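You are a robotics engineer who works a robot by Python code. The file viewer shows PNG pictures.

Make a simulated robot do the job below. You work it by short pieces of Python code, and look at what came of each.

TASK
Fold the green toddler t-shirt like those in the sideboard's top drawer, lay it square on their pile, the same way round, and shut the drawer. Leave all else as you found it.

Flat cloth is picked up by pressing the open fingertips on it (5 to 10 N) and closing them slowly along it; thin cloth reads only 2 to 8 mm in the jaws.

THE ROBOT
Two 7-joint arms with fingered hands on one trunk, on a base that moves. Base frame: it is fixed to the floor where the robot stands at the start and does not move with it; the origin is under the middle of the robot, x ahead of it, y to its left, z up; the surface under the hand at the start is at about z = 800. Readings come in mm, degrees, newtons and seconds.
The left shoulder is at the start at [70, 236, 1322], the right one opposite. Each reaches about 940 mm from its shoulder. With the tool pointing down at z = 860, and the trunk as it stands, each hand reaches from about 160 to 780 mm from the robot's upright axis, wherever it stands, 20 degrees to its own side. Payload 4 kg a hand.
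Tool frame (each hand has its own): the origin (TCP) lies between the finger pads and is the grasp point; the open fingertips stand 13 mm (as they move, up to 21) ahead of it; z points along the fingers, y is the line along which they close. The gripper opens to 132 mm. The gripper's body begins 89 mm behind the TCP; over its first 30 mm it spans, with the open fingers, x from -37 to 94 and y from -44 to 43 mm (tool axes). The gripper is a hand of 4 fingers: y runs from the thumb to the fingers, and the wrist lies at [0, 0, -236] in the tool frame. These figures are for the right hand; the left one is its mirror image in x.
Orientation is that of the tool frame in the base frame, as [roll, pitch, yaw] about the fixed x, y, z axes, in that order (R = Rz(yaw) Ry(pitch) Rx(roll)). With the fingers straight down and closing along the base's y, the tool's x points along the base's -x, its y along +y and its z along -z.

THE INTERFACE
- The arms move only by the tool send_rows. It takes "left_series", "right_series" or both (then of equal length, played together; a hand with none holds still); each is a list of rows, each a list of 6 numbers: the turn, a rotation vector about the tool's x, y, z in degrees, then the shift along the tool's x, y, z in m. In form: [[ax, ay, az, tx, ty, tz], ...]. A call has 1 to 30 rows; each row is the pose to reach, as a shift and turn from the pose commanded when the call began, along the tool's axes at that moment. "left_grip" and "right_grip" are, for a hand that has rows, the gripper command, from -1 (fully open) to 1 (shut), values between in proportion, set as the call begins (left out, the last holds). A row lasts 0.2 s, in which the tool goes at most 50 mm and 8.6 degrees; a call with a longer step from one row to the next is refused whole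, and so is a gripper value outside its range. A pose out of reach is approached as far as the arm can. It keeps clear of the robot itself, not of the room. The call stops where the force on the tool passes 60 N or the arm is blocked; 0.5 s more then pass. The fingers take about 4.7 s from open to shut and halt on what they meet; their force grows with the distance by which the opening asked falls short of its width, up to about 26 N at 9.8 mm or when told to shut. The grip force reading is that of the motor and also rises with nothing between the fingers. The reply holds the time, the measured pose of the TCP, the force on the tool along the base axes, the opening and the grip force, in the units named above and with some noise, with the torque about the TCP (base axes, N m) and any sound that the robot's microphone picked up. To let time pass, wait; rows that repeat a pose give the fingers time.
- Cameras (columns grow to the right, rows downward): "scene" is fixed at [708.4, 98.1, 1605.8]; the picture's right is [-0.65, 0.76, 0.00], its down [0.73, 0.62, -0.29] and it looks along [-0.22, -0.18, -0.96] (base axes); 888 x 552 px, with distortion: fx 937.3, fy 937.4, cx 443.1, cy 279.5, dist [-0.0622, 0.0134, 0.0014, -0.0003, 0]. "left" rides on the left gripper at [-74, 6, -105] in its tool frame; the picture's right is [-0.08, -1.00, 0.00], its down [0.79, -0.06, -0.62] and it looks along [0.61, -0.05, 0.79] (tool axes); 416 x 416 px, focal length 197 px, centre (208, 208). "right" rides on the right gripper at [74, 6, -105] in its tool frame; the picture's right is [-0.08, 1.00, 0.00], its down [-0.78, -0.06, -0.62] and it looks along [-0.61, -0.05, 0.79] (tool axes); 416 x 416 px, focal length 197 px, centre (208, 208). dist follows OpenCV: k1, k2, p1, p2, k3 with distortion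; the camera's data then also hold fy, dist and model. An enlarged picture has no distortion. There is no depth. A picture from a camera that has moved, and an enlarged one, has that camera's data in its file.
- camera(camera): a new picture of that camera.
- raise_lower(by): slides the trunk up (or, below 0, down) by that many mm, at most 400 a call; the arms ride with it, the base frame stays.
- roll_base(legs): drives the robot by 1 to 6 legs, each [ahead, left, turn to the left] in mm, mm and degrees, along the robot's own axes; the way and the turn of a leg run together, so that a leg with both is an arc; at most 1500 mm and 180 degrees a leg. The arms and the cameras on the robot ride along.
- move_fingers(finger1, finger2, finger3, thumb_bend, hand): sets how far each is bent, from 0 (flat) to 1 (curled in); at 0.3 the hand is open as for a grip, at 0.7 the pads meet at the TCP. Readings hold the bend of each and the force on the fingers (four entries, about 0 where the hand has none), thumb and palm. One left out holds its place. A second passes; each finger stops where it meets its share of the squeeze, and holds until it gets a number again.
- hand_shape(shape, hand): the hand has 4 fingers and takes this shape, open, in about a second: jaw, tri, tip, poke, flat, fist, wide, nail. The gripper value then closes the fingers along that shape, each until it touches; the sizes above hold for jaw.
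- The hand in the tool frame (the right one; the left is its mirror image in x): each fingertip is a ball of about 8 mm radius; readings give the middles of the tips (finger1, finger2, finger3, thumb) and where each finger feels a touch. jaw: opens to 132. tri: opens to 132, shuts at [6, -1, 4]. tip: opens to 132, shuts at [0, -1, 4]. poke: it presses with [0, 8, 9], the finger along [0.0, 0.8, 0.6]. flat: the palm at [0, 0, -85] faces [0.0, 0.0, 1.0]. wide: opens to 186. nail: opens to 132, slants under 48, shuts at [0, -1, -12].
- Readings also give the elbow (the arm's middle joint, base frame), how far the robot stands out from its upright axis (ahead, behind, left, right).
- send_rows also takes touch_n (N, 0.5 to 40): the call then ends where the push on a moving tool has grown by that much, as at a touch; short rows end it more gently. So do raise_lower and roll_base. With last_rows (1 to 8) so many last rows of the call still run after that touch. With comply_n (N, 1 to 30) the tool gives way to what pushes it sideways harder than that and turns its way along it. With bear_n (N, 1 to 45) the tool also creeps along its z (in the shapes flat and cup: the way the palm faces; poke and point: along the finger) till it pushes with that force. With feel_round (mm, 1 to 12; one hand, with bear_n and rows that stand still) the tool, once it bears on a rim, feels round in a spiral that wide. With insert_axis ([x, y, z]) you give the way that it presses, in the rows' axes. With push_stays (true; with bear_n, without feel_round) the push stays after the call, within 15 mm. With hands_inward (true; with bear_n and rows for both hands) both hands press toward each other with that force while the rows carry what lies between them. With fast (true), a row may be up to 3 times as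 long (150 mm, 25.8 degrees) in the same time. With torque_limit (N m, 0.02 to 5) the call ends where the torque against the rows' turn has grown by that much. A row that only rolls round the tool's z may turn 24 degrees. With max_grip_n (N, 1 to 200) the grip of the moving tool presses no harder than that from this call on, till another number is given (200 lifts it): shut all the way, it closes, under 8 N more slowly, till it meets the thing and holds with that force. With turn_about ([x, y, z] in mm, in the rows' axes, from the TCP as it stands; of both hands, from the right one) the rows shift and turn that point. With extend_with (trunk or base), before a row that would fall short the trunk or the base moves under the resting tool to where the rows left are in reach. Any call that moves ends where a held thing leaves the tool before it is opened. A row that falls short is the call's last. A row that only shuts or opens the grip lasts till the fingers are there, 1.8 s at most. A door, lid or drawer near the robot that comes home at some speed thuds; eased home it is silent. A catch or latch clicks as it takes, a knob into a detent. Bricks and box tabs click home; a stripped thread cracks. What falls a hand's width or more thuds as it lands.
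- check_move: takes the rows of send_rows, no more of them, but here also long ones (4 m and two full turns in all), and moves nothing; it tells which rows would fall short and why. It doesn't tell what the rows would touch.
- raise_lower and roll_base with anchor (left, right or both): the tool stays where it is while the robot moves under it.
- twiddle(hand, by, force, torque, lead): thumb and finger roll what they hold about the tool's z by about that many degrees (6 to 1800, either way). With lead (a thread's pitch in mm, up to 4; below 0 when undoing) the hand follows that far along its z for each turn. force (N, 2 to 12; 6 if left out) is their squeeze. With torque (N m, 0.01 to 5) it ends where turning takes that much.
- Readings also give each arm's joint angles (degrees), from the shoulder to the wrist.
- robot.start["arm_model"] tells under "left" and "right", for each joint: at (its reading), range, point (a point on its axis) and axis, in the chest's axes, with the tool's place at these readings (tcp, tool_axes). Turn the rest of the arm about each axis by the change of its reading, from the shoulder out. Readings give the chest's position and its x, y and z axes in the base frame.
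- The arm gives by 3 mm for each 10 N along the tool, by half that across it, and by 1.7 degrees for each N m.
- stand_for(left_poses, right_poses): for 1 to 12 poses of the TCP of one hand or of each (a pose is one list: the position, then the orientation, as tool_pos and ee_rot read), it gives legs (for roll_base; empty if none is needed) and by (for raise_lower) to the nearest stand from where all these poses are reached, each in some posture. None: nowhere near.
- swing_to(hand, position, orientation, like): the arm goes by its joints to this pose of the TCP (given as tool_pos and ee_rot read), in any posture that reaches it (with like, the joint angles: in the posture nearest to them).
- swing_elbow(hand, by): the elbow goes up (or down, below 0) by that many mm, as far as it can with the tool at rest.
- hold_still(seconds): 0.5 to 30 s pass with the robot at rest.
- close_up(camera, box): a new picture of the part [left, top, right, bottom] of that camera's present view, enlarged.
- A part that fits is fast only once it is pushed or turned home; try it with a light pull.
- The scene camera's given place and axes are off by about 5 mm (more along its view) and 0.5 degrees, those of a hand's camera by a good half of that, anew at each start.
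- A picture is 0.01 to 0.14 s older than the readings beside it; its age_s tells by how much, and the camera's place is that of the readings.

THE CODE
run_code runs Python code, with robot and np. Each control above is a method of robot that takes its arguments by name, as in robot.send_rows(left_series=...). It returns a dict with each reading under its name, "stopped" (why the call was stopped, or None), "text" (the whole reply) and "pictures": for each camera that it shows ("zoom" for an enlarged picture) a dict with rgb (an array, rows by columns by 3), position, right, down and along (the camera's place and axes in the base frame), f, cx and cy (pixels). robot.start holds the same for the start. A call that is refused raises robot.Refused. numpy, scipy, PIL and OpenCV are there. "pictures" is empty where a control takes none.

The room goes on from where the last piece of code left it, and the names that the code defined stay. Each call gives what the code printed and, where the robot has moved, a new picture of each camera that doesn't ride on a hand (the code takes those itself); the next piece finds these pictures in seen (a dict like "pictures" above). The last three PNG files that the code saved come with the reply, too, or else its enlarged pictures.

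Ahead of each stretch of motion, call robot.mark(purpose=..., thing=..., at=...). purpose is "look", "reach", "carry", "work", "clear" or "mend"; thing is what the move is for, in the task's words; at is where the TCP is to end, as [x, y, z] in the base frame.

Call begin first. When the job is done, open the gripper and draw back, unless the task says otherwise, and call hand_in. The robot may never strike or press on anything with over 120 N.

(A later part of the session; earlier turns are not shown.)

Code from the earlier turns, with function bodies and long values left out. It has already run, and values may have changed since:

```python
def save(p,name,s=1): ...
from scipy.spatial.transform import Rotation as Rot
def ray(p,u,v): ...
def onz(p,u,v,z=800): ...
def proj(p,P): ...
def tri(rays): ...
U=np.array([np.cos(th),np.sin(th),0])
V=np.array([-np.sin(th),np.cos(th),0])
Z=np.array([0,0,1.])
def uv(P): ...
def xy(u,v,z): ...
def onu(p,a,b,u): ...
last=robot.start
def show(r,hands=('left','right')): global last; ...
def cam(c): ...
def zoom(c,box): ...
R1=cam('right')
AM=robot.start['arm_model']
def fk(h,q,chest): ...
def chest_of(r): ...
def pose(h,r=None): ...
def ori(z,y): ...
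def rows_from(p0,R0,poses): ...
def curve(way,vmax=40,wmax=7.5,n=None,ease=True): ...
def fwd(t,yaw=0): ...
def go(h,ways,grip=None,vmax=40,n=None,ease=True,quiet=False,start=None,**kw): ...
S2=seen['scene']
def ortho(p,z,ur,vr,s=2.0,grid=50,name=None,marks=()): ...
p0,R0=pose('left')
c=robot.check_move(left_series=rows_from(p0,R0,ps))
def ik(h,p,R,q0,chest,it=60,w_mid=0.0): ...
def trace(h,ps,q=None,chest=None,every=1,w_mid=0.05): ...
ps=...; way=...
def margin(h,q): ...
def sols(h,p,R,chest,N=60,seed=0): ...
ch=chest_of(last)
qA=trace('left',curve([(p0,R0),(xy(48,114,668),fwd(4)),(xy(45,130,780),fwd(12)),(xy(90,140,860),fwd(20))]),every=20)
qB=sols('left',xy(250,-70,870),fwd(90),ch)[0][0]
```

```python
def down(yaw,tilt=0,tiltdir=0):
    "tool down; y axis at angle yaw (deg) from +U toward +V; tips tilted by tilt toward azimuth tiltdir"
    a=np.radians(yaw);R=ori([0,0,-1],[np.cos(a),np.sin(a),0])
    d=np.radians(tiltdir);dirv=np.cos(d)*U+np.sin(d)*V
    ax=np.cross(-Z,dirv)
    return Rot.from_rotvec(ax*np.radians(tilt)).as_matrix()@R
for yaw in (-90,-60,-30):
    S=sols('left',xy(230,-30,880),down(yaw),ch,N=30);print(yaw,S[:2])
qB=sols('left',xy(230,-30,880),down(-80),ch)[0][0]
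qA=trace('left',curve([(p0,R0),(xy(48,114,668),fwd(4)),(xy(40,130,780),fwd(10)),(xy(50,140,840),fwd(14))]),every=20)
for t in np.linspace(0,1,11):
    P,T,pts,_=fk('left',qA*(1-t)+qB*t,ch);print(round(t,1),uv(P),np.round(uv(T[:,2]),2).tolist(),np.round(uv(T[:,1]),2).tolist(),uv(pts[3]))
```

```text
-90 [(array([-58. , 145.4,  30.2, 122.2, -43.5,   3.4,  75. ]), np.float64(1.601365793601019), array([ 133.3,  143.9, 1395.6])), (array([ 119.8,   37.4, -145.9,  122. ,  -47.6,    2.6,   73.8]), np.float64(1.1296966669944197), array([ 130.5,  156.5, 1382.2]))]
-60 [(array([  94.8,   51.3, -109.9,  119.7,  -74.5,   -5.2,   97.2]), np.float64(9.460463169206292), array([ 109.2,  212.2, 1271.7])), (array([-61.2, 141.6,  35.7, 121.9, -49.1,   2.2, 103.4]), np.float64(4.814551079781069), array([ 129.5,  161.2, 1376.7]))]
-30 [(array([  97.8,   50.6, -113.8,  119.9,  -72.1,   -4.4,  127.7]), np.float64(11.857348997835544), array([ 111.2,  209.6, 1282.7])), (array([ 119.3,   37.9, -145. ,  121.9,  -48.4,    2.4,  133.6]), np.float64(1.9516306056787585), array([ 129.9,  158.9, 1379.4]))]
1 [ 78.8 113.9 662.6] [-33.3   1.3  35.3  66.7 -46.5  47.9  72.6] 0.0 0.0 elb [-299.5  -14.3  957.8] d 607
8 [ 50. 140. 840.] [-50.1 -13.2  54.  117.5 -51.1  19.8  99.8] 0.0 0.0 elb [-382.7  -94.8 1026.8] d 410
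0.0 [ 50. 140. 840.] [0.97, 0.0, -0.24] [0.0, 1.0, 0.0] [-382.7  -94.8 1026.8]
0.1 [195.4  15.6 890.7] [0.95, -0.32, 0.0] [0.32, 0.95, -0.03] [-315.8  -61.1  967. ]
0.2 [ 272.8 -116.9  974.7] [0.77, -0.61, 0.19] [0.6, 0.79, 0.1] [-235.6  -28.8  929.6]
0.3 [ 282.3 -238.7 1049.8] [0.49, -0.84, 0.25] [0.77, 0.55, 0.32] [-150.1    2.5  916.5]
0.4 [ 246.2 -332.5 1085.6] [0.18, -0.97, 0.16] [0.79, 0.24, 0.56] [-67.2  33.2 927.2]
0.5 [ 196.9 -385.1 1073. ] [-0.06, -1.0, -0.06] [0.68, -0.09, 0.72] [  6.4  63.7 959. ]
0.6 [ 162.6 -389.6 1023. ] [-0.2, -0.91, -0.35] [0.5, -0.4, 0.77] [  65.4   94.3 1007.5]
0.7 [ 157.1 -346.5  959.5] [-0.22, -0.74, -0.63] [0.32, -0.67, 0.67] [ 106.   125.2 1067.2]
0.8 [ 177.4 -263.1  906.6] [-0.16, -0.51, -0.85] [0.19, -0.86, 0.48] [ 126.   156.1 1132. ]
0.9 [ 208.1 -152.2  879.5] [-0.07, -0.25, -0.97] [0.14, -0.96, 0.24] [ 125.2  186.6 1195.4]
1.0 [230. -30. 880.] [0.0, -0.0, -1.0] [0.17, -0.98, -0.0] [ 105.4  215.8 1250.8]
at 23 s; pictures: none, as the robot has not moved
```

```python
def aim(az,el,y):
    a,e=np.radians([az,el]);return ori([np.cos(e)*np.cos(a),np.cos(e)*np.sin(a),-np.sin(e)],y)
cands={
'a':[(xy(48,114,668),fwd(4)),(xy(45,120,770),aim(0,14,[0,1,.4])),(xy(110,120,850),aim(0,35,[0.3,.5,1])),(xy(190,70,860),aim(-10,62,[1,-.1,.5])),(xy(230,-30,860),down(-55))],
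'b':[(xy(48,114,668),fwd(4)),(xy(45,120,770),aim(0,14,[0,1,.4])),(xy(130,110,850),aim(-10,28,[0.3,.5,1])),(xy(220,50,860),aim(-25,50,[1,-.3,.9])),(xy(240,-40,860),aim(-40,78,[.6,-.8,0]))],
'c':[(xy(48,114,668),fwd(4)),(xy(45,130,770),aim(0,20,[0,1,.4])),(xy(100,150,850),aim(-10,45,[0.5,.5,.7])),(xy(170,100,850),aim(-25,70,[1,-.1,.3])),(xy(230,-20,850),down(-55))],
}
for k,w in cands.items():
    ps=curve([(p0,R0)]+w);print(k,len(ps))
    print(robot.check_move(left_series=rows_from(p0,R0,ps))['text'].split('\n')[0])
    trace('left',ps,every=3,w_mid=0.15)
```

```text
a 26
every row is in reach
1 [ 77.1 114.2 662.7] [-33.8   1.6  34.5  67.  -45.3  48.4  73.5] 0.0 0.0 elb [-301.9  -13.   959.3] d 606
4 [ 44.8 117.3 725.6] [-46.1  -5.6  40.2  91.8 -43.9  34.6  71.9] 0.0 0.0 elb [-364.4  -54.1 1003.2] d 524
7 [ 52.8 123.  799.4] [-51.  -11.2  48.4 115.1 -48.3  15.   65.6] 0.0 0.0 elb [-385.7  -84.9 1027.9] d 422
10 [ 87.8 124.7 838.9] [-48.5  -9.4  51.7 129.2 -52.5  -4.9  59.8] 0.0 0.0 elb [-377.3  -72.4 1017.2] d 352
13 [126.1 112.4 853.5] [-44.4   1.8  47.7 137.  -57.5 -25.3  60. ] 0.0 0.0 elb [-357.8   -6.   999.2] d 312
16 [172.6  83.7 859.2] [-40.5  41.   30.7 138.1 -61.8 -38.3  87.2] 0.0 0.0 elb [-273.4  199.6 1052.7] d 306
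19 [204.1  54.3 860. ] [  3.5  80.  -23.3 133.2 -59.9 -30.  107.9] 0.0 0.0 elb [ -97.6  299.5 1191. ] d 330
22 [222.9  16.2 860. ] [ 68.5  69.6 -84.5 125.8 -71.8 -20.  106.2] 0.0 0.0 elb [  10.3  274.2 1209.8] d 363
25 [229.9 -24.6 860. ] [  91.8   52.8 -110.1  119.   -72.    -8.6  101.9] 0.0 0.0 elb [ 102.4  218.6 1258.8] d 394
26 [230. -30. 860.] [  93.1   50.6 -111.7  118.2  -72.    -7.1  101.1] 0.0 0.0 elb [ 112.3  209.4 1264. ] d 397
b 24
every row is in reach
1 [ 76.9 114.2 662.7] [-33.8   1.6  34.5  67.  -45.3  48.5  73.5] 0.0 0.0 elb [-302.   -13.   959.3] d 606
4 [ 44.8 117.4 726.8] [-46.2  -5.7  40.3  92.2 -43.9  34.3  71.8] 0.0 0.0 elb [-365.   -54.8 1003.7] d 523
7 [ 56.  121.7 800.6] [-50.2  -9.7  48.5 112.9 -49.9  18.1  64. ] 0.0 0.0 elb [-383.3  -75.5 1023.7] d 432
10 [103.5 117.3 840.1] [-46.7  -5.   50.8 123.9 -54.6   3.   56.7] 0.0 0.0 elb [-370.5  -46.5 1008.5] d 378
13 [153.3  98.7 854. ] [-42.3   7.   46.  129.6 -57.9 -12.4  53.6] 0.0 0.0 elb [-344.6   24.5  994. ] d 349
16 [206.5  62.8 859.5] [-36.3  33.4  31.  131.1 -58.1 -25.3  63.5] 0.0 0.0 elb [-275.3  164.4 1019.3] d 342
19 [233.8  27.1 860. ] [-14.6  73.4  -5.1 129.4 -50.1 -24.6  81.9] 0.0 0.0 elb [-126.   291.7 1155.5] d 352
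22 [242.1 -21.  860. ] [ 58.   67.5 -73.2 124.8 -68.2 -21.2  91.8] 0.0 0.0 elb [  10.   269.1 1184.9] d 369
24 [240. -40. 860.] [ 79.1  60.7 -96.2 123.2 -68.1 -17.1  95.3] 0.0 0.0 elb [  62.   247.2 1221.7] d 376
c 26
every row is in reach
1 [ 77.6 114.  662.7] [-33.8   1.6  34.5  67.1 -45.3  48.4  73.5] 0.0 0.0 elb [-301.7  -13.1  959.1] d 606
4 [ 43.5 121.2 716. ] [-45.7  -5.2  40.8  91.4 -44.4  32.2  73.9] 0.0 0.0 elb [-362.9  -51.3 1001.7] d 526
7 [ 50.  136.  792.2] [-49.4  -9.4  51.7 115.6 -52.4   9.5  72.5] 0.0 0.0 elb [-381.4  -72.7 1021.4] d 418
10 [ 77.5 150.  837.2] [-47.3   0.4  57.1 127.  -62.4  -6.3  75.5] 0.0 0.0 elb [-374.3  -11.6 1013.8] d 360
13 [107.8 146.3 850. ] [-47.3  18.2  52.1 132.3 -66.6 -18.8  81.1] 0.0 0.0 elb [-354.4   91.9 1029. ] d 333
16 [146.8 119.7 850. ] [-45.4  48.3  38.3 132.2 -68.1 -24.3  95.3] 0.0 0.0 elb [-267.7  231.9 1092. ] d 334
19 [182.5  86.3 850. ] [ -8.2  86.7 -14.5 128.9 -56.5 -18.1 107.1] 0.0 0.0 elb [-104.8  306.  1229.9] d 353
22 [209.1  40.1 850. ] [ 63.   72.4 -79.3 123.3 -72.6 -16.2 102.1] 0.0 0.0 elb [  -8.5  281.3 1206.1] d 374
25 [227.9 -12.8 850. ] [  89.4   54.6 -108.9  118.   -72.    -9.4   99.2] 0.0 0.0 elb [  94.2  225.6 1249.8] d 398
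26 [230. -20. 850.] [  90.8   52.1 -110.6  117.2  -71.9   -8.4   98.6] 0.0 0.0 elb [ 105.6  215.7 1254.6] d 402
at 23 s; pictures: scene
```

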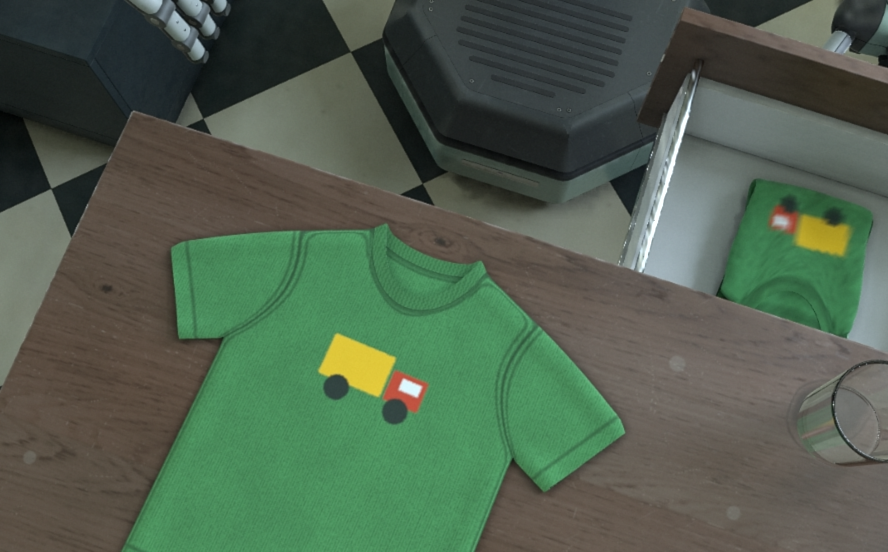

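```python
w=[(xy(48,114,668),fwd(4)),(xy(42,120,775),aim(0,14,[0,1,.4])),(xy(108,120,865),aim(0,35,[0.3,.5,1])),(xy(185,65,870),aim(-10,62,[1,-.1,.5])),(xy(215,-50,860),down(-62))]
ps=curve([(p0,R0)]+w);c=robot.check_move(left_series=rows_from(p0,R0,ps))['text'];print(len(ps),c)
if c.startswith('every row'):
    robot.mark(purpose='clear',thing="the top drawer's knob",at=list(xy(48,112,668)))
    r=robot.send_rows(left_series=[[0]*6],left_grip=0.15);show(r,['left']);print(r['left_fingertips'])
    if r['left_opening']>45:
        robot.mark(purpose='reach',thing='the green t-shirt',at=list(w[-1][0]))
        r=go('left',w)
        L6=cam('left');save(L6,'l.png',2)
```

```text
27 every row is in reach
left fingertips at the last pose, as now bent (base frame): [[198.0, 17.0, 861.0], [231.0, 18.0, 855.0], [237.0, 44.0, 855.0], [205.0, 41.0, 858.0]]
t 24.5 stopped None base [-81.9, -329.2, 21.4] chest z 1261.8
left uvz [ 93.8 114.8 662.6] rot [-174.9   86.9 -153.3] F(uvz) [-0.4 -0.   0. ] open 57.4 grip 0.1 q [-31.9   1.2  36.   66.4 -47.2  46.9  72.3] elb [-289.5  -15.5  954.1]
[[-22.9, 34.8, 4.4], [-0.5, 36.7, 4.8], [23.4, 36.3, 4.8], [-0.5, -38.1, 4.1]]
t 31.1 stopped None base [-81.9, -329.2, 21.4] chest z 1261.5
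left uvz [214.1 -50.1 860.4] rot [179.9  -0.1  49.4] F(uvz) [0.1 0.2 0. ] open 56.4 grip 0.0 q [ 78.1  51.3 -92.4 121.9 -83.8 -12.8  98.1] elb [ 108.1  209.9 1211.1]
at 31 s; pictures: scene, l.png
```

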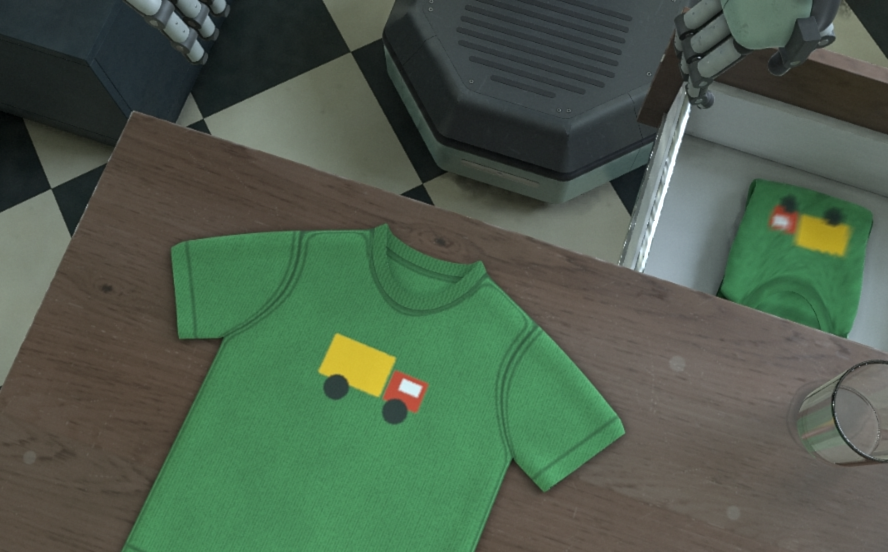

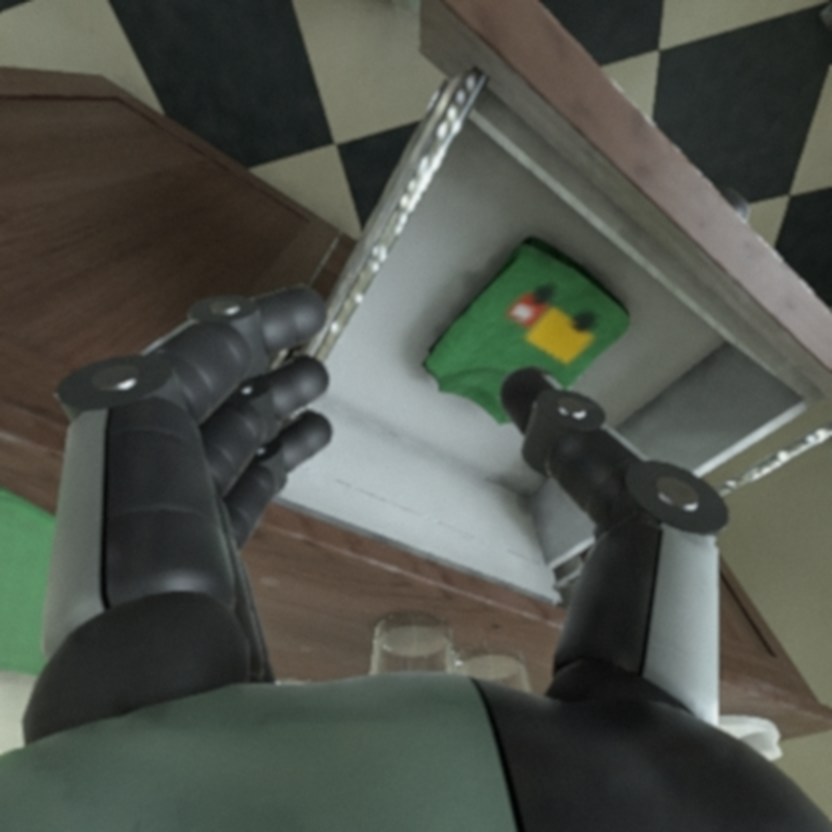

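```python
zc=zoom('left',[205,108,320,223]);save(zc,'a.png',2.4)
def T_(*rays):
    P,e=tri(list(rays));return uv(P),np.array(e)
print('window',T_(ray(S2,779,222),ray(L6,523/2,311/2)))
print('wheel1',T_(ray(S2,789,203),ray(L6,544/2,294/2)))
print('wheel2',T_(ray(S2,833,216),ray(L6,584/2,320/2)))
ortho(zc,590,(130,380),(-20,230),s=3.5,name='c.png')
zd=zoom('left',[208,112,278,182]);save(zd,'b.png',2.4)
```

```text
window (array([225.8,  77.9, 609.7]), array([0.2, 0.2]))
wheel1 (array([202. ,  81.7, 614.3]), array([0.7, 0.7]))
wheel2 (array([200.3, 133.6, 612.3]), array([1.2, 1.2]))
at 31 s; pictures: a.png, c.png, b.png
```

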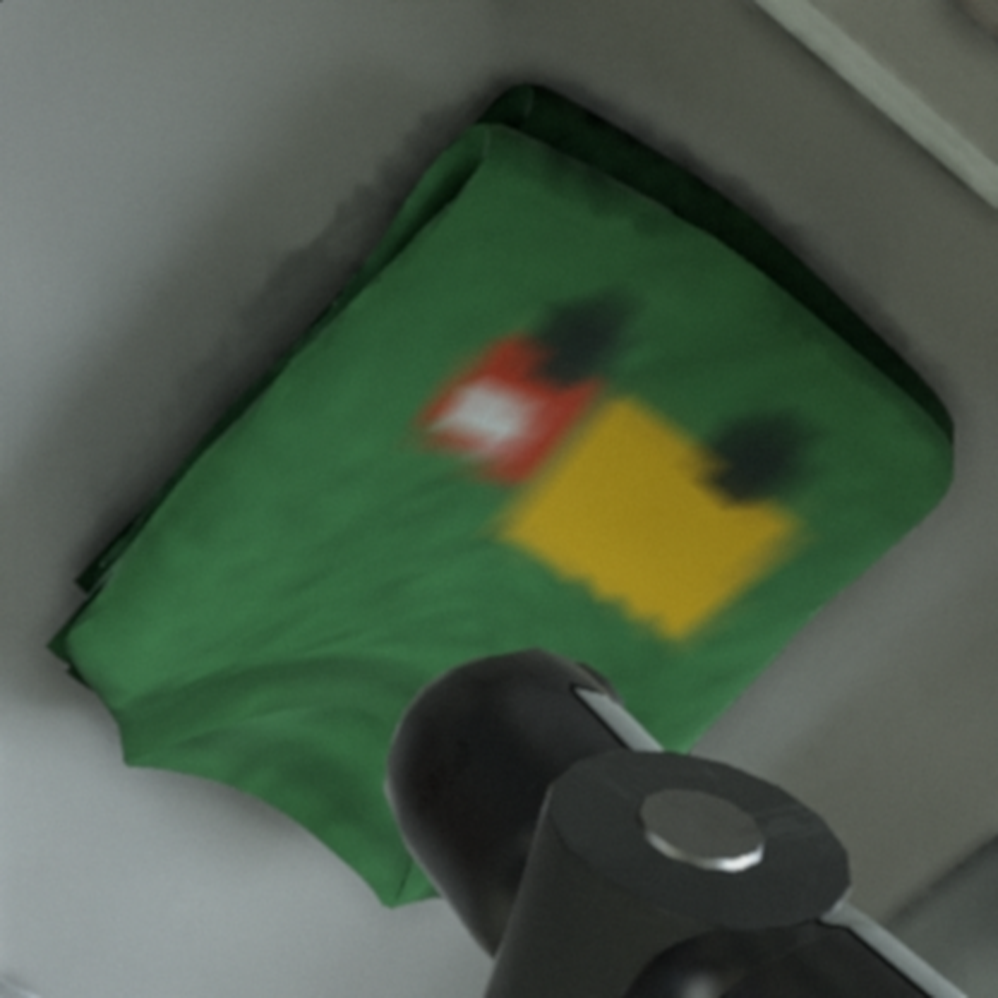

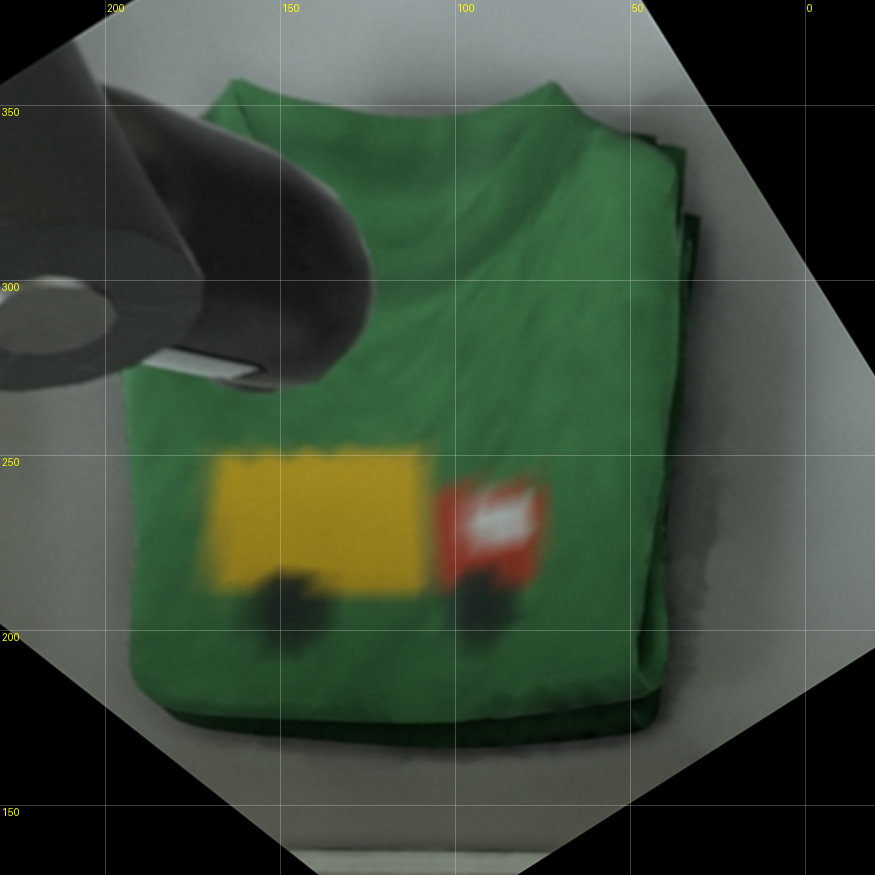

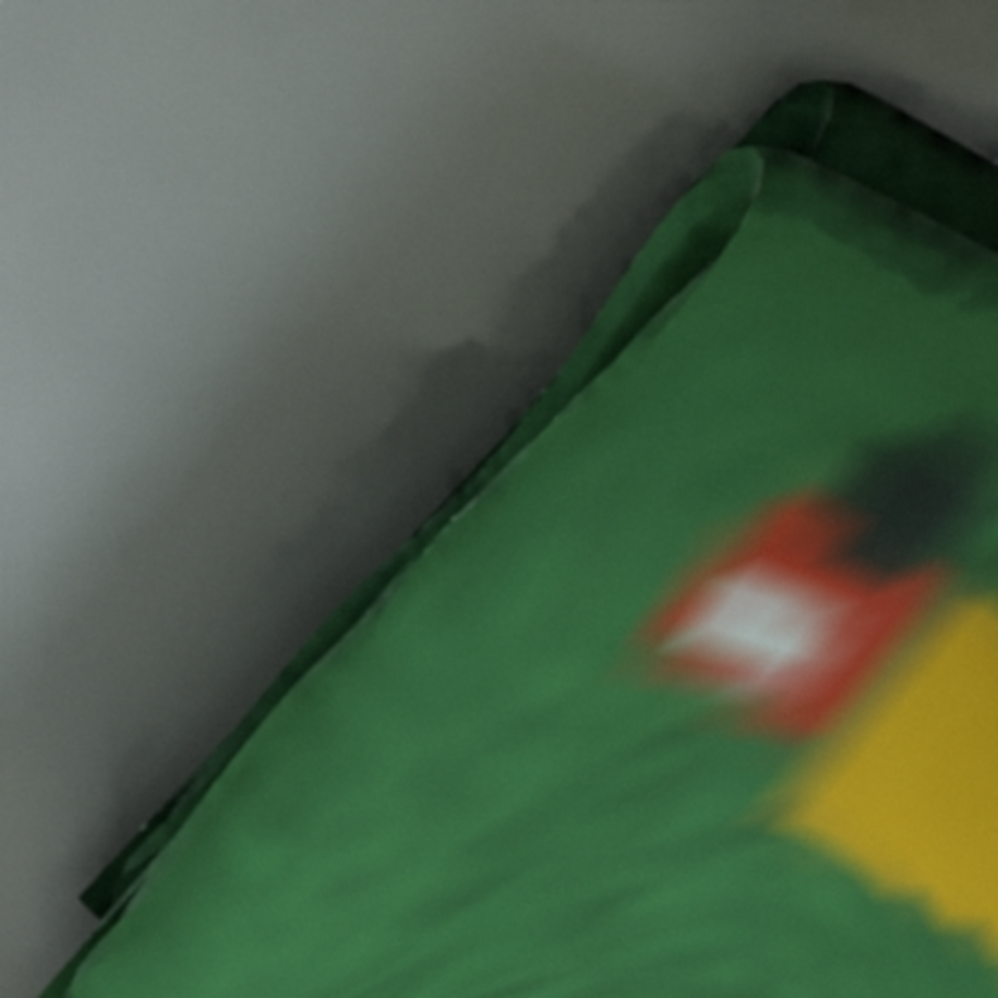

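```python
PILE=dict(u0=176,u1=348,v0=33,v1=184,z=612)
ang=np.radians(-3.7);A_=np.array([np.cos(ang),np.sin(ang)]);B_=np.array([-np.sin(ang),np.cos(ang)]);O_=np.array([437.5,-264.3])
def sh(a,b): return O_+a*A_+b*B_
N_=sh(50,-76);F_=sh(312,-76);print(N_,F_)
def pair(u,v,z,psi,half,tilt=0):
    "psi: direction collar->hem"
    d=np.array([np.cos(np.radians(psi)),np.sin(np.radians(psi))]);M=np.array([u,v])
    l=M-d*half;r=M+d*half
    return (xy(*l,z),down(psi-90,tilt,psi+90)),(xy(*r,z),down(psi+90,tilt,psi+90))
M0=(N_+F_)/2
keys=[(*M0,813,-3.7,131),(613,-340,900,-3.7,131),(595,-335,1020,-15,131),(510,-345,1105,-55,131),(415,-359,1100,-90,131),(500,-359,1000,-90,131),(690,-359,830,-90,131),(720,-359,820,-90,131)]
wl=[pair(*k)[0] for k in keys];wr=[pair(*k)[1] for k in keys]
ch=chest_of(last)
for dz in (0,60):
    ch2=(ch[0]+U*246+Z*dz,ch[1])
    print('dz',dz)
    ql=trace('left',curve([(pose('left')[0]+U*246+Z*dz,pose('left')[1]),wl[0]]),chest=ch2,every=50,w_mid=.15)
    qr=trace('right',curve([(pose('right')[0]+U*246+Z*dz,pose('right')[1]),wr[0]]),chest=ch2,every=50,w_mid=.15)
    print('L');trace('left',curve(wl),q=ql,chest=ch2,every=4,w_mid=.15)
    print('R');trace('right',curve(wr),q=qr,chest=ch2,every=4,w_mid=.15)
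```

```text
[ 482.5 -343.4] [ 743.9 -360.3]
dz 0
1 [461.  -62.6 858.4] [  92.9   46.5 -111.9  121.5  -71.9   -8.6  100. ] 0.0 0.0 elb [ 377.9  191.1 1262.8] d 382
10 [ 482.5 -343.4  813. ] [  87.2   -2.1 -112.    88.6  -68.1   -2.2   87.2] 0.0 0.0 elb [ 462.1  -83.  1233.3] d 520
1 [ 621.4 -543.2  937.4] [ 105.7   37.8 -117.8   88.8  -72.8   12.9   50.1] 0.0 0.0 elb [ 400.9 -702.7 1326.9] d 515
9 [ 743.9 -360.3  813. ] [  84.5  -11.7 -147.    24.5  -49.3   47.6   61.5] 21.3 3.2 elb [ 449.4 -424.7 1203.7] d 679
L
1 [ 482.8 -342.1  825.8] [  89.4   -1.9 -112.1   90.2  -67.9   -0.6   88.4] 0.0 0.0 elb [ 463.1  -81.5 1246.2] d 514
5 [ 477.1 -317.9  965.8] [ 112.1    3.  -111.4  105.   -65.    16.3   92.2] 0.0 0.0 elb [ 444.2  -52.  1382.3] d 458
9 [ 455.9 -272.8 1067. ] [ 127.2   12.  -108.6  115.5  -64.7   28.4   73.3] 0.0 0.0 elb [ 398.8    2.5 1462.7] d 413
13 [ 432.5 -236.5 1105. ] [ 132.9   19.1 -106.4  122.6  -66.    33.1   46.7] 0.0 0.0 elb [ 370.8   44.6 1485.3] d 380
17 [ 415.4 -228.6 1101.2] [ 132.8   20.8 -105.   126.7  -65.9   32.4   22.1] 0.0 0.0 elb [ 368.9   54.5 1483.5] d 361
21 [ 493.2 -228.  1007.2] [ 118.8   17.3 -113.4  113.7  -66.    19.5    4.9] 0.0 0.0 elb [ 421.5   35.1 1414.3] d 421
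25 [ 596.3 -228.   898. ] [ 100.    11.9 -115.    85.7  -67.9   11.4  -16. ] 0.0 0.0 elb [ 460.     2.9 1308.5] d 530
29 [ 707.5 -228.   823.6] [  84.3   -7.1 -118.2   31.4  -69.9   20.   -46.5] 0.0 0.0 elb [ 455.2 -111.4 1213.3] d 651
30 [ 720. -228.  820.] [  85.2  -11.4 -134.    27.7  -62.    34.3  -40.1] 0.0 0.0 elb [ 450.1 -131.8 1212.1] d 664
R
1 [ 744.7 -357.2  825.8] [  86.   -11.6 -147.    25.4  -51.2   47.3   60.5] 12.3 1.8 elb [ 450.8 -425.  1212.1] d 677
5 [ 735.7 -354.8  966.1] [ 101.8   -5.4 -130.7   38.6  -71.2   39.7   55.7] 0.0 0.0 elb [ 457.2 -455.7 1312.4] d 641
9 [ 681.3 -398.4 1067.3] [ 118.7   10.4 -124.9   68.8  -73.2   36.7   85.8] 0.0 0.0 elb [ 428.8 -549.2 1412.7] d 577
13 [ 571.  -457.4 1105. ] [ 130.5   30.2 -120.8  102.   -74.8   31.8  124.7] 0.0 0.0 elb [ 365.3 -663.  1453.9] d 464
17 [ 420.7 -489.1 1101.2] [ 137.1   48.4 -112.7  135.7  -78.    31.   169.8] 0.0 0.0 elb [ 296.6 -752.2 1438.8] d 314
21 [ 493.4 -490.  1007. ] [ 118.4   44.5 -114.9  122.2  -75.8   14.6  165. ] 0.0 0.0 elb [ 357.9 -734.9 1378. ] d 378
25 [ 596.4 -490.   897.9] [  97.    36.1 -110.    93.7  -73.8    4.7  147.2] 0.0 0.0 elb [ 413.6 -692.4 1287.7] d 497
29 [ 707.5 -490.   823.6] [  82.9   17.8 -103.6   47.4  -73.8    5.6  121.1] 0.0 0.0 elb [ 453.1 -589.2 1212.9] d 625
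30 [ 720. -490.  820.] [  81.8   14.  -103.1   38.6  -74.3    6.7  116.4] 0.0 0.0 elb [ 456.5 -566.  1206. ] d 638
dz 60
1 [461.  -62.6 915.8] [  92.4   46.5 -111.8  121.3  -71.8   -9.    99.8] 0.0 0.0 elb [ 378.   191.  1320.5] d 383
10 [ 482.5 -343.4  813. ] [  76.5   -2.2 -109.6   80.3  -69.1  -10.2   79.3] 0.0 0.0 elb [ 451.1  -83.5 1230.6] d 547
1 [ 620.6 -544.4  995.7] [ 105.4   38.  -117.7   88.9  -72.7   12.7   50. ] 0.0 0.0 elb [ 400.5 -703.9 1385.5] d 515
10 [ 743.9 -360.3  813. ] [  78.2  -13.4 -147.    18.9  -30.8   55.1   77.7] 113.1 18.4 elb [ 438.2 -414.8 1227.8] d 697
L
1 [ 482.8 -342.1  825.8] [  78.7   -1.9 -110.1   82.4  -69.1   -8.6   81.1] 0.0 0.0 elb [ 454.5  -81.9 1243.5] d 540
5 [ 477.1 -317.9  965.8] [ 103.     2.3 -112.5  102.1  -65.9    8.3   89.7] 0.0 0.0 elb [ 459.1  -56.  1388.4] d 470
9 [ 455.9 -272.8 1067. ] [ 119.2   10.9 -110.6  115.9  -64.4   19.5   73.7] 0.0 0.0 elb [ 425.2   -4.1 1480.9] d 411
13 [ 432.5 -236.5 1105. ] [ 125.2   17.8 -108.7  124.4  -65.    23.6   48.3] 0.0 0.0 elb [ 400.7   37.5 1509.1] d 372
17 [ 415.4 -228.6 1101.2] [ 125.1   19.2 -107.8  128.4  -64.9   22.5   23.5] 0.0 0.0 elb [ 399.3   45.4 1507.8] d 353
21 [ 493.2 -228.  1007.2] [ 110.1   16.7 -114.4  112.1  -66.    11.1    3.7] 0.0 0.0 elb [ 441.9   31.8 1426.3] d 427
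25 [ 596.3 -228.   898. ] [  91.    11.5 -112.8   80.5  -67.9    4.6  -20.2] 0.0 0.0 elb [ 463.5   -0.2 1315.3] d 547
29 [ 707.5 -228.   823.6] [  79.3  -12.7 -138.2   24.9  -56.1   34.3  -37. ] 0.0 0.0 elb [ 441.1 -137.5 1236.4] d 672
30 [ 720. -228.  820.] [  78.8  -15.2 -147.    22.6  -45.1   45.2  -26.2] 35.8 5.5 elb [ 436.4 -148.5 1231.9] d 684
R
1 [ 744.7 -357.2  825.8] [  79.5  -13.5 -147.    20.   -34.3   54.2   74.9] 99.9 15.9 elb [ 440.1 -413.9 1235.4] d 694
5 [ 735.7 -354.8  966.1] [  94.5   -6.4 -129.4   33.6  -69.3   35.2   54.2] 0.0 0.0 elb [ 459.7 -449.3 1329.3] d 650
9 [ 681.3 -398.4 1067.3] [ 111.3   12.4 -121.1   69.6  -72.4   28.5   86.6] 0.0 0.0 elb [ 443.9 -560.1 1432.1] d 576
13 [ 571.  -457.4 1105. ] [ 122.1   32.1 -118.5  103.8  -73.5   23.6  126.4] 0.0 0.0 elb [ 386.  -673.  1473.5] d 458
17 [ 420.7 -489.1 1101.2] [ 127.4   49.  -113.6  137.6  -76.    20.1  171.5] 0.0 0.0 elb [ 322.1 -754.9 1463.9] d 305
21 [ 493.4 -490.  1007. ] [ 107.8   45.  -113.1  120.6  -74.8    5.6  163.7] 0.0 0.0 elb [ 373.6 -736.7 1391.7] d 385
25 [ 596.4 -490.   897.9] [  86.8   35.5 -105.4   88.7  -72.7   -2.2  143.2] 0.0 0.0 elb [ 415.8 -689.  1297.2] d 516
29 [ 707.5 -490.   823.6] [ 74.4  12.9 -96.5  33.7 -71.9  -0.2 111.5] 0.0 0.0 elb [ 448.5 -559.1 1225.8] d 647
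30 [ 720. -490.  820.] [  75.5    6.2 -107.7   22.5  -68.9   11.6  110.6] 0.0 0.0 elb [ 451.7 -519.8 1225.6] d 660
at 31 s; pictures: none, as the robot has not moved
```

```python
robot.mark(purpose='reach',thing='the green t-shirt',at=list(xy(480,-40,860)))
r=robot.roll_base(legs=[[268,10,0]]);show(r);print(uv([*r['robot x, y, heading'][:2],0]))
L7=cam('left');R7=cam('right');save(L7,'l.png',2);save(R7,'r.png',2)
```

```text
t 33.9 stopped None base [152.8, -226.6, 21.2] chest z 1261.6
left uvz [476.1 -41.2 860.2] rot [179.9  -0.1  49.3] F(uvz) [0.4 0.  0. ] open 56.4 grip 0.1 q [ 78.1  51.2 -92.4 121.8 -83.8 -12.8  98.1] elb [ 370.5  219.  1211.1]
right uvz [ 629.5 -543.1  943.5] rot [-179.7   -0.6 -158.7] F(uvz) [ 0.2 -0.1 -0.3] open 131.9 grip 0.0 q [ 110.1   38.9 -122.7   92.7  -70.1   14.7   51.7] elb [ 406.  -701.7 1344.9]
[  59.6 -266.7    0. ]
at 34 s; pictures: scene, l.png, r.png
```

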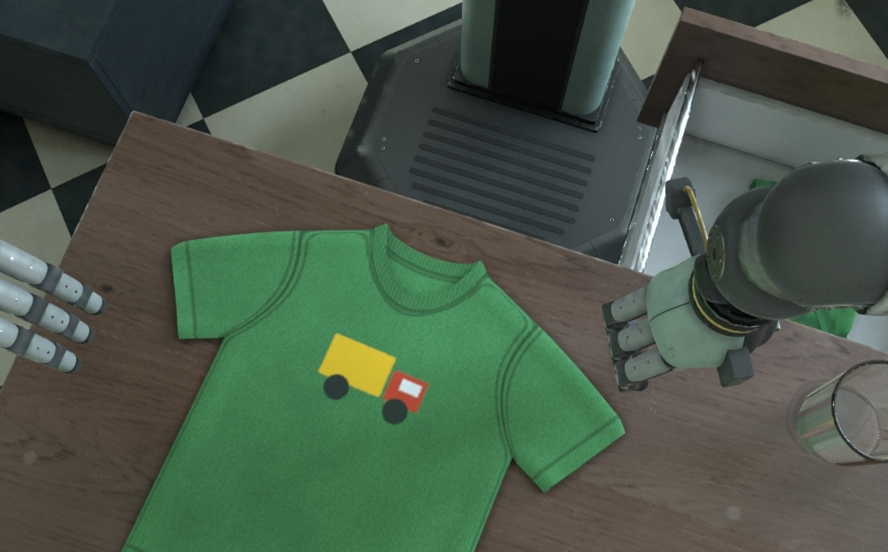

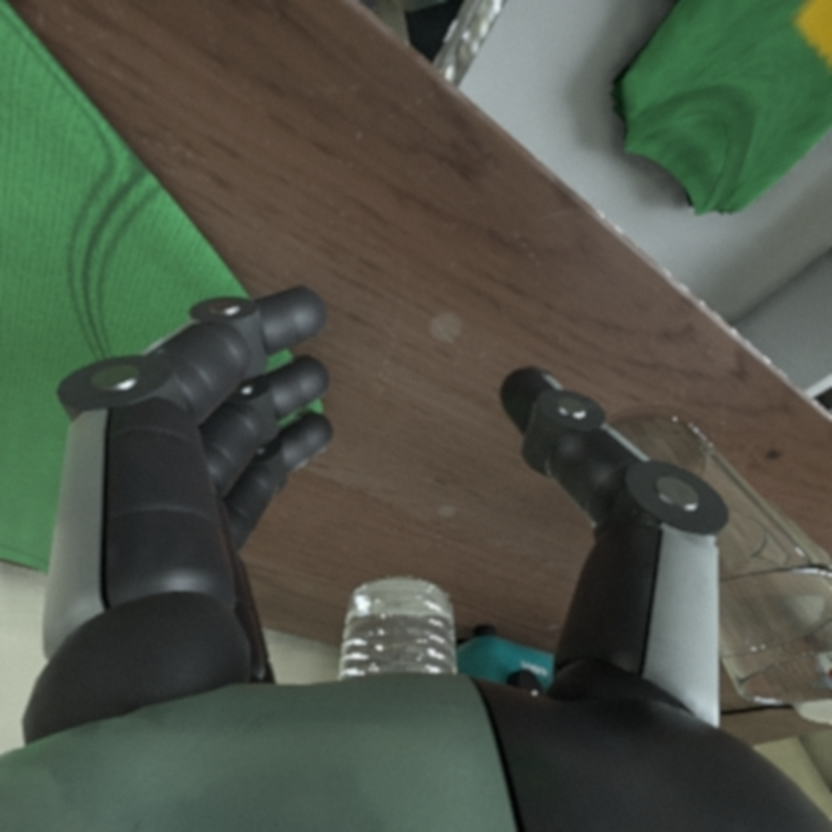

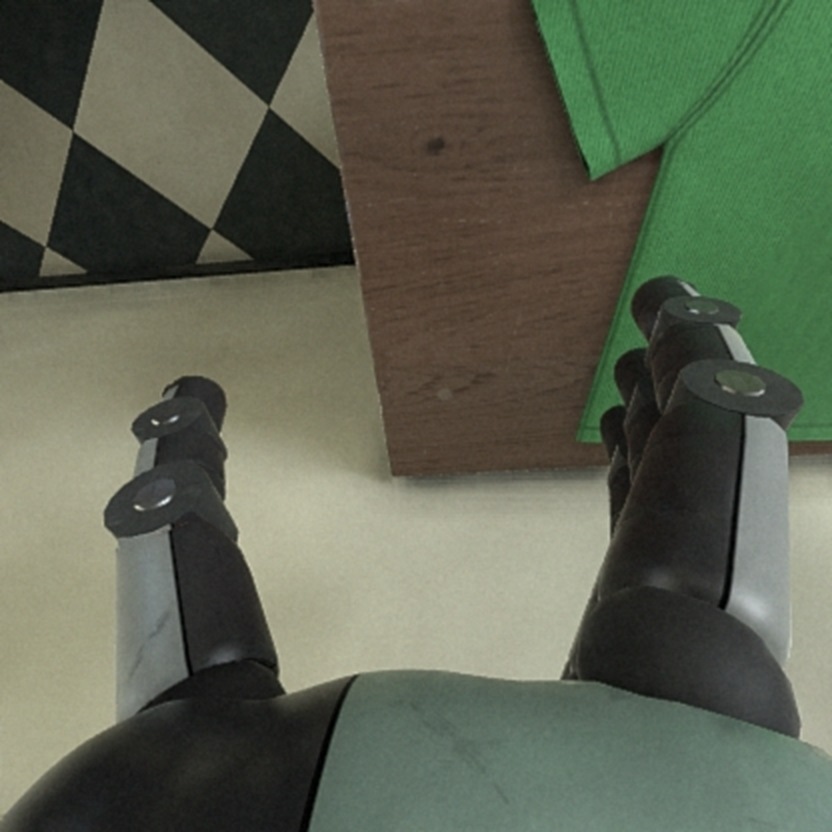

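```python
S3=seen['scene']
print('wall',[uv(onz(R7,a/2,b/2,0)) for a,b in [(350,255),(150,268),(10,280)]],[uv(onz(R7,a/2,b/2,70)) for a,b in [(350,265),(150,279),(10,292)]])
print('back edge',[uv(onz(R7,a/2,b/2,800)) for a,b in [(393,476),(600,467),(825,455)]],'hem',[uv(onz(R7,a/2,b/2,803)) for a,b in [(577,440),(825,441)]])
for z in (980,1020,1060): print(z,uv(onz(S3,737,383,z)),uv(onz(S3,680,180,z)))
ze=zoom('right',[270,190,330,250]);save(ze,'a.png',2)
zf=zoom('right',[265,40,345,120]);save(zf,'b.png',2)
zg=zoom('left',[295,10,416,131]);save(zg,'c.png',2)
def both(wl,wr,vmax=40,start=None):
    "waypoints for both hands -> equal-length rows"
    sl,sr=start or (pose('left'),pose('right'))
    a=curve([sl]+wl,vmax=vmax);b=curve([sr]+wr,vmax=vmax);n=max(len(a),len(b))
    return dict(left_series=rows_from(*sl,curve([sl]+wl,vmax=vmax,n=n)),right_series=rows_from(*sr,curve([sr]+wr,vmax=vmax,n=n)))
keys=[(*M0,850,-3.7,131),(*M0,808,-3.7,131),(613,-340,900,-3.7,131),(595,-335,1020,-15,131),(520,-345,1100,-50,131),(425,-355,1095,-80,131),(505,-355,1000,-88,131),(690,-355,830,-90,131),(720,-355,820,-90,131)]
wl=[pair(*k)[0] for k in keys];wr=[pair(*k)[1] for k in keys]
print(robot.check_move(left_series=rows_from(*pose('left'),wl),right_series=rows_from(*pose('right'),wr))['text'])
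```

```text
wall [array([ 830.5, -735.1,    0. ]), array([  821.8, -1264.7,     0. ]), array([  822.9, -1655.9,     0. ])] [array([ 835.3, -726. ,   70. ]), array([  830.1, -1229.4,    70. ]), array([  834. , -1602.9,    70. ])]
back edge [array([ 816. , -579.6,  800. ]), array([ 818., -395.,  800.]), array([ 817.3, -205.8,  800. ])] hem [array([ 781.5, -422. ,  803. ]), array([ 797.7, -218.4,  803. ])]
980 [523.7 -14.7 980. ] [392.3 -89.2 980. ]
1020 [ 534.7  -24.5 1020. ] [ 411.7  -94.1 1020. ]
1060 [ 545.7  -34.2 1060. ] [ 431.   -99.1 1060. ]
every row is in reach
left fingertips at the last pose, as now bent (base frame): [[710.0, 63.0, 815.0], [718.0, 41.0, 815.0], [727.0, 20.0, 815.0], [787.0, 68.0, 816.0]]
right fingertips at the last pose, as now bent (base frame): [[908.0, -142.0, 816.0], [916.0, -163.0, 816.0], [924.0, -185.0, 816.0], [777.0, -218.0, 817.0]]
at 34 s; pictures: scene, a.png, b.png, c.png
```

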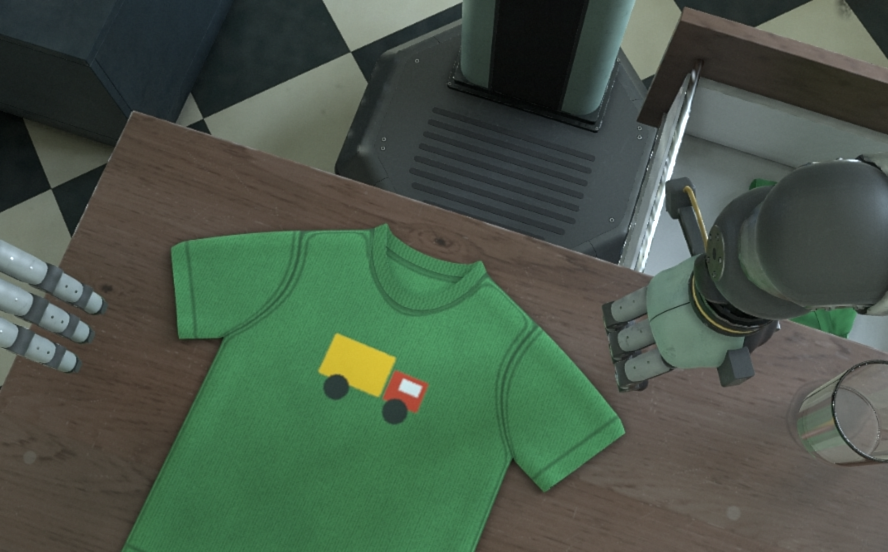

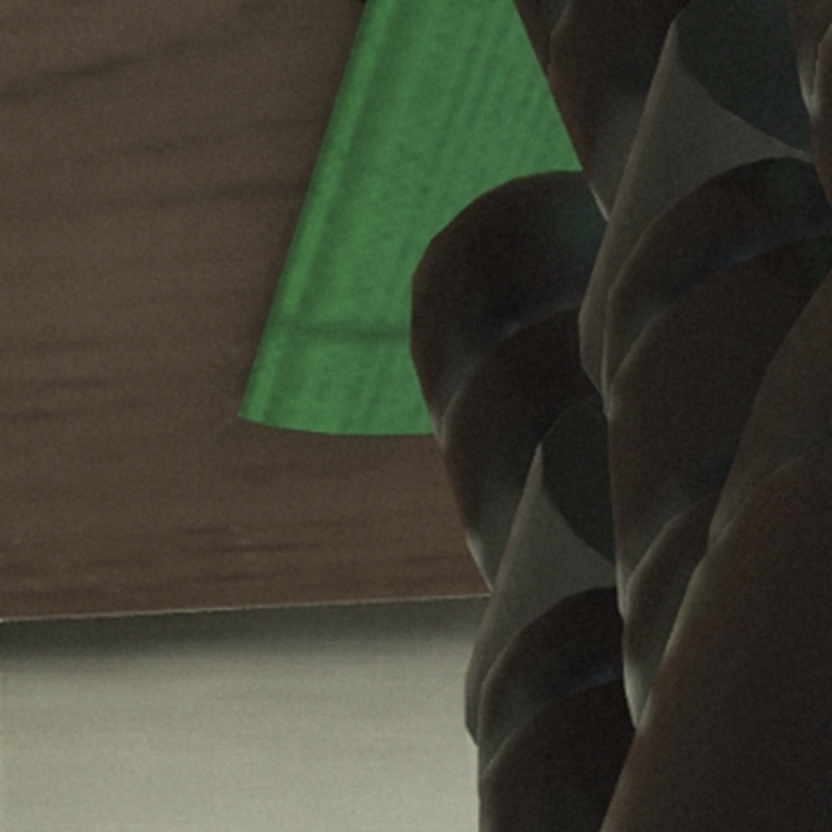

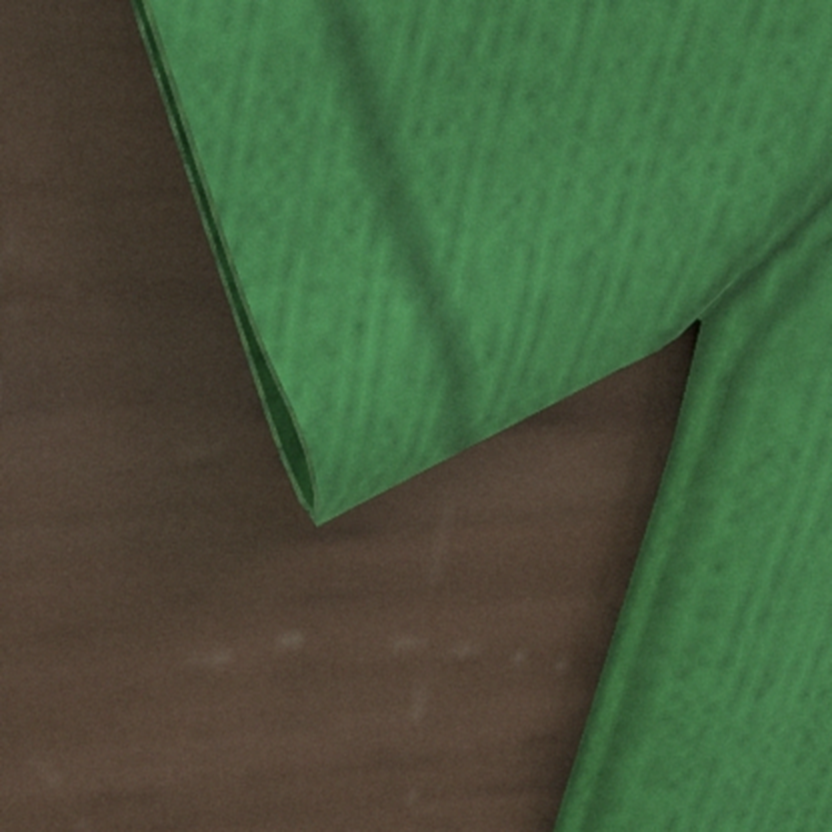

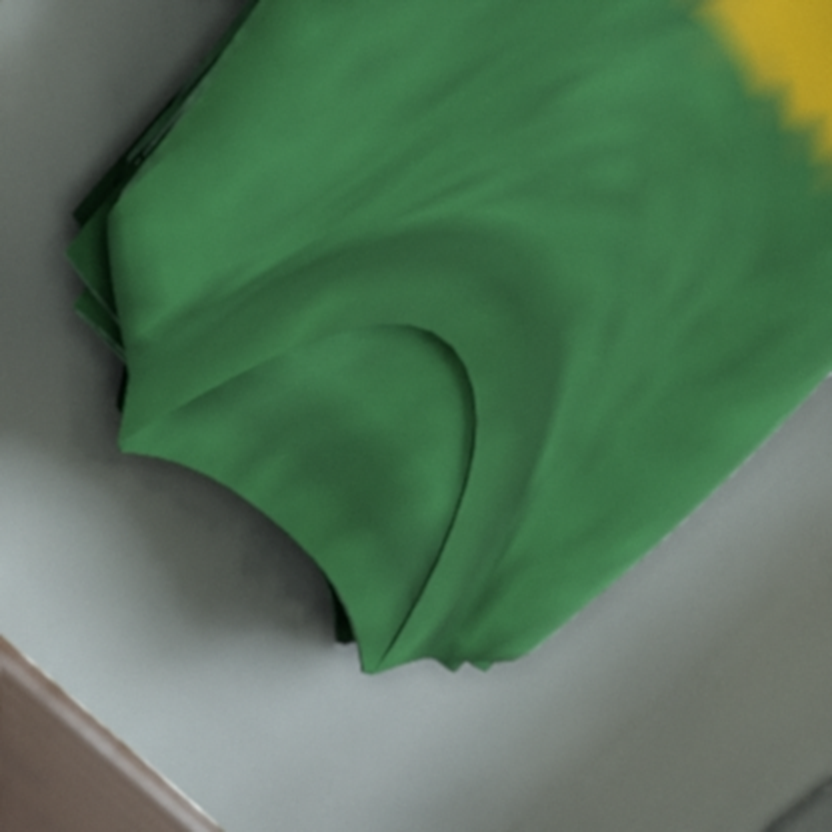

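```python
N_=sh(50,-76);F_=sh(316,-76);M0=(N_+F_)/2;HALF=133
PL,PR=pair(*M0,824,-3.7,HALF)
wl=[(xy(480,-290,865),down(-88)),PL];wr=[(xy(735,-385,870),down(87)),PR]
a=both(wl,wr);print(len(a['left_series']),robot.check_move(**a)['text'].split('\n')[0])
robot.mark(purpose='reach',thing='the green t-shirt (fold line at shoulder and hem)',at=list(PL[0]))
r=robot.send_rows(**a,left_grip=0.27,right_grip=0.27);show(r)
L8=cam('left');R8=cam('right');save(L8,'l.png',2);save(R8,'r.png',2)
```

```text
10 every row is in reach
t 37.1 stopped None base [152.8, -226.7, 21.2] chest z 1266.0
left uvz [ 483.  -343.2  824.1] rot [179.9   0.2  17.7] F(uvz) [0.  0.1 0.1] open 47.9 grip 0.0 q [  89.3   -3.5 -112.8   92.1  -67.2   -1.6   91.9] elb [ 477.7  -83.1 1250. ]
right uvz [ 747.7 -361.7  824.8] rot [-179.9   -0.1 -162.1] F(uvz) [ 0.2 -0.1 -0.2] open 48.1 grip 0.0 q [  86.4   -5.6 -130.6   31.3  -62.9   31.1   49.3] elb [ 473.8 -446.6 1224.2]
at 37 s; pictures: scene, l.png, r.png
```

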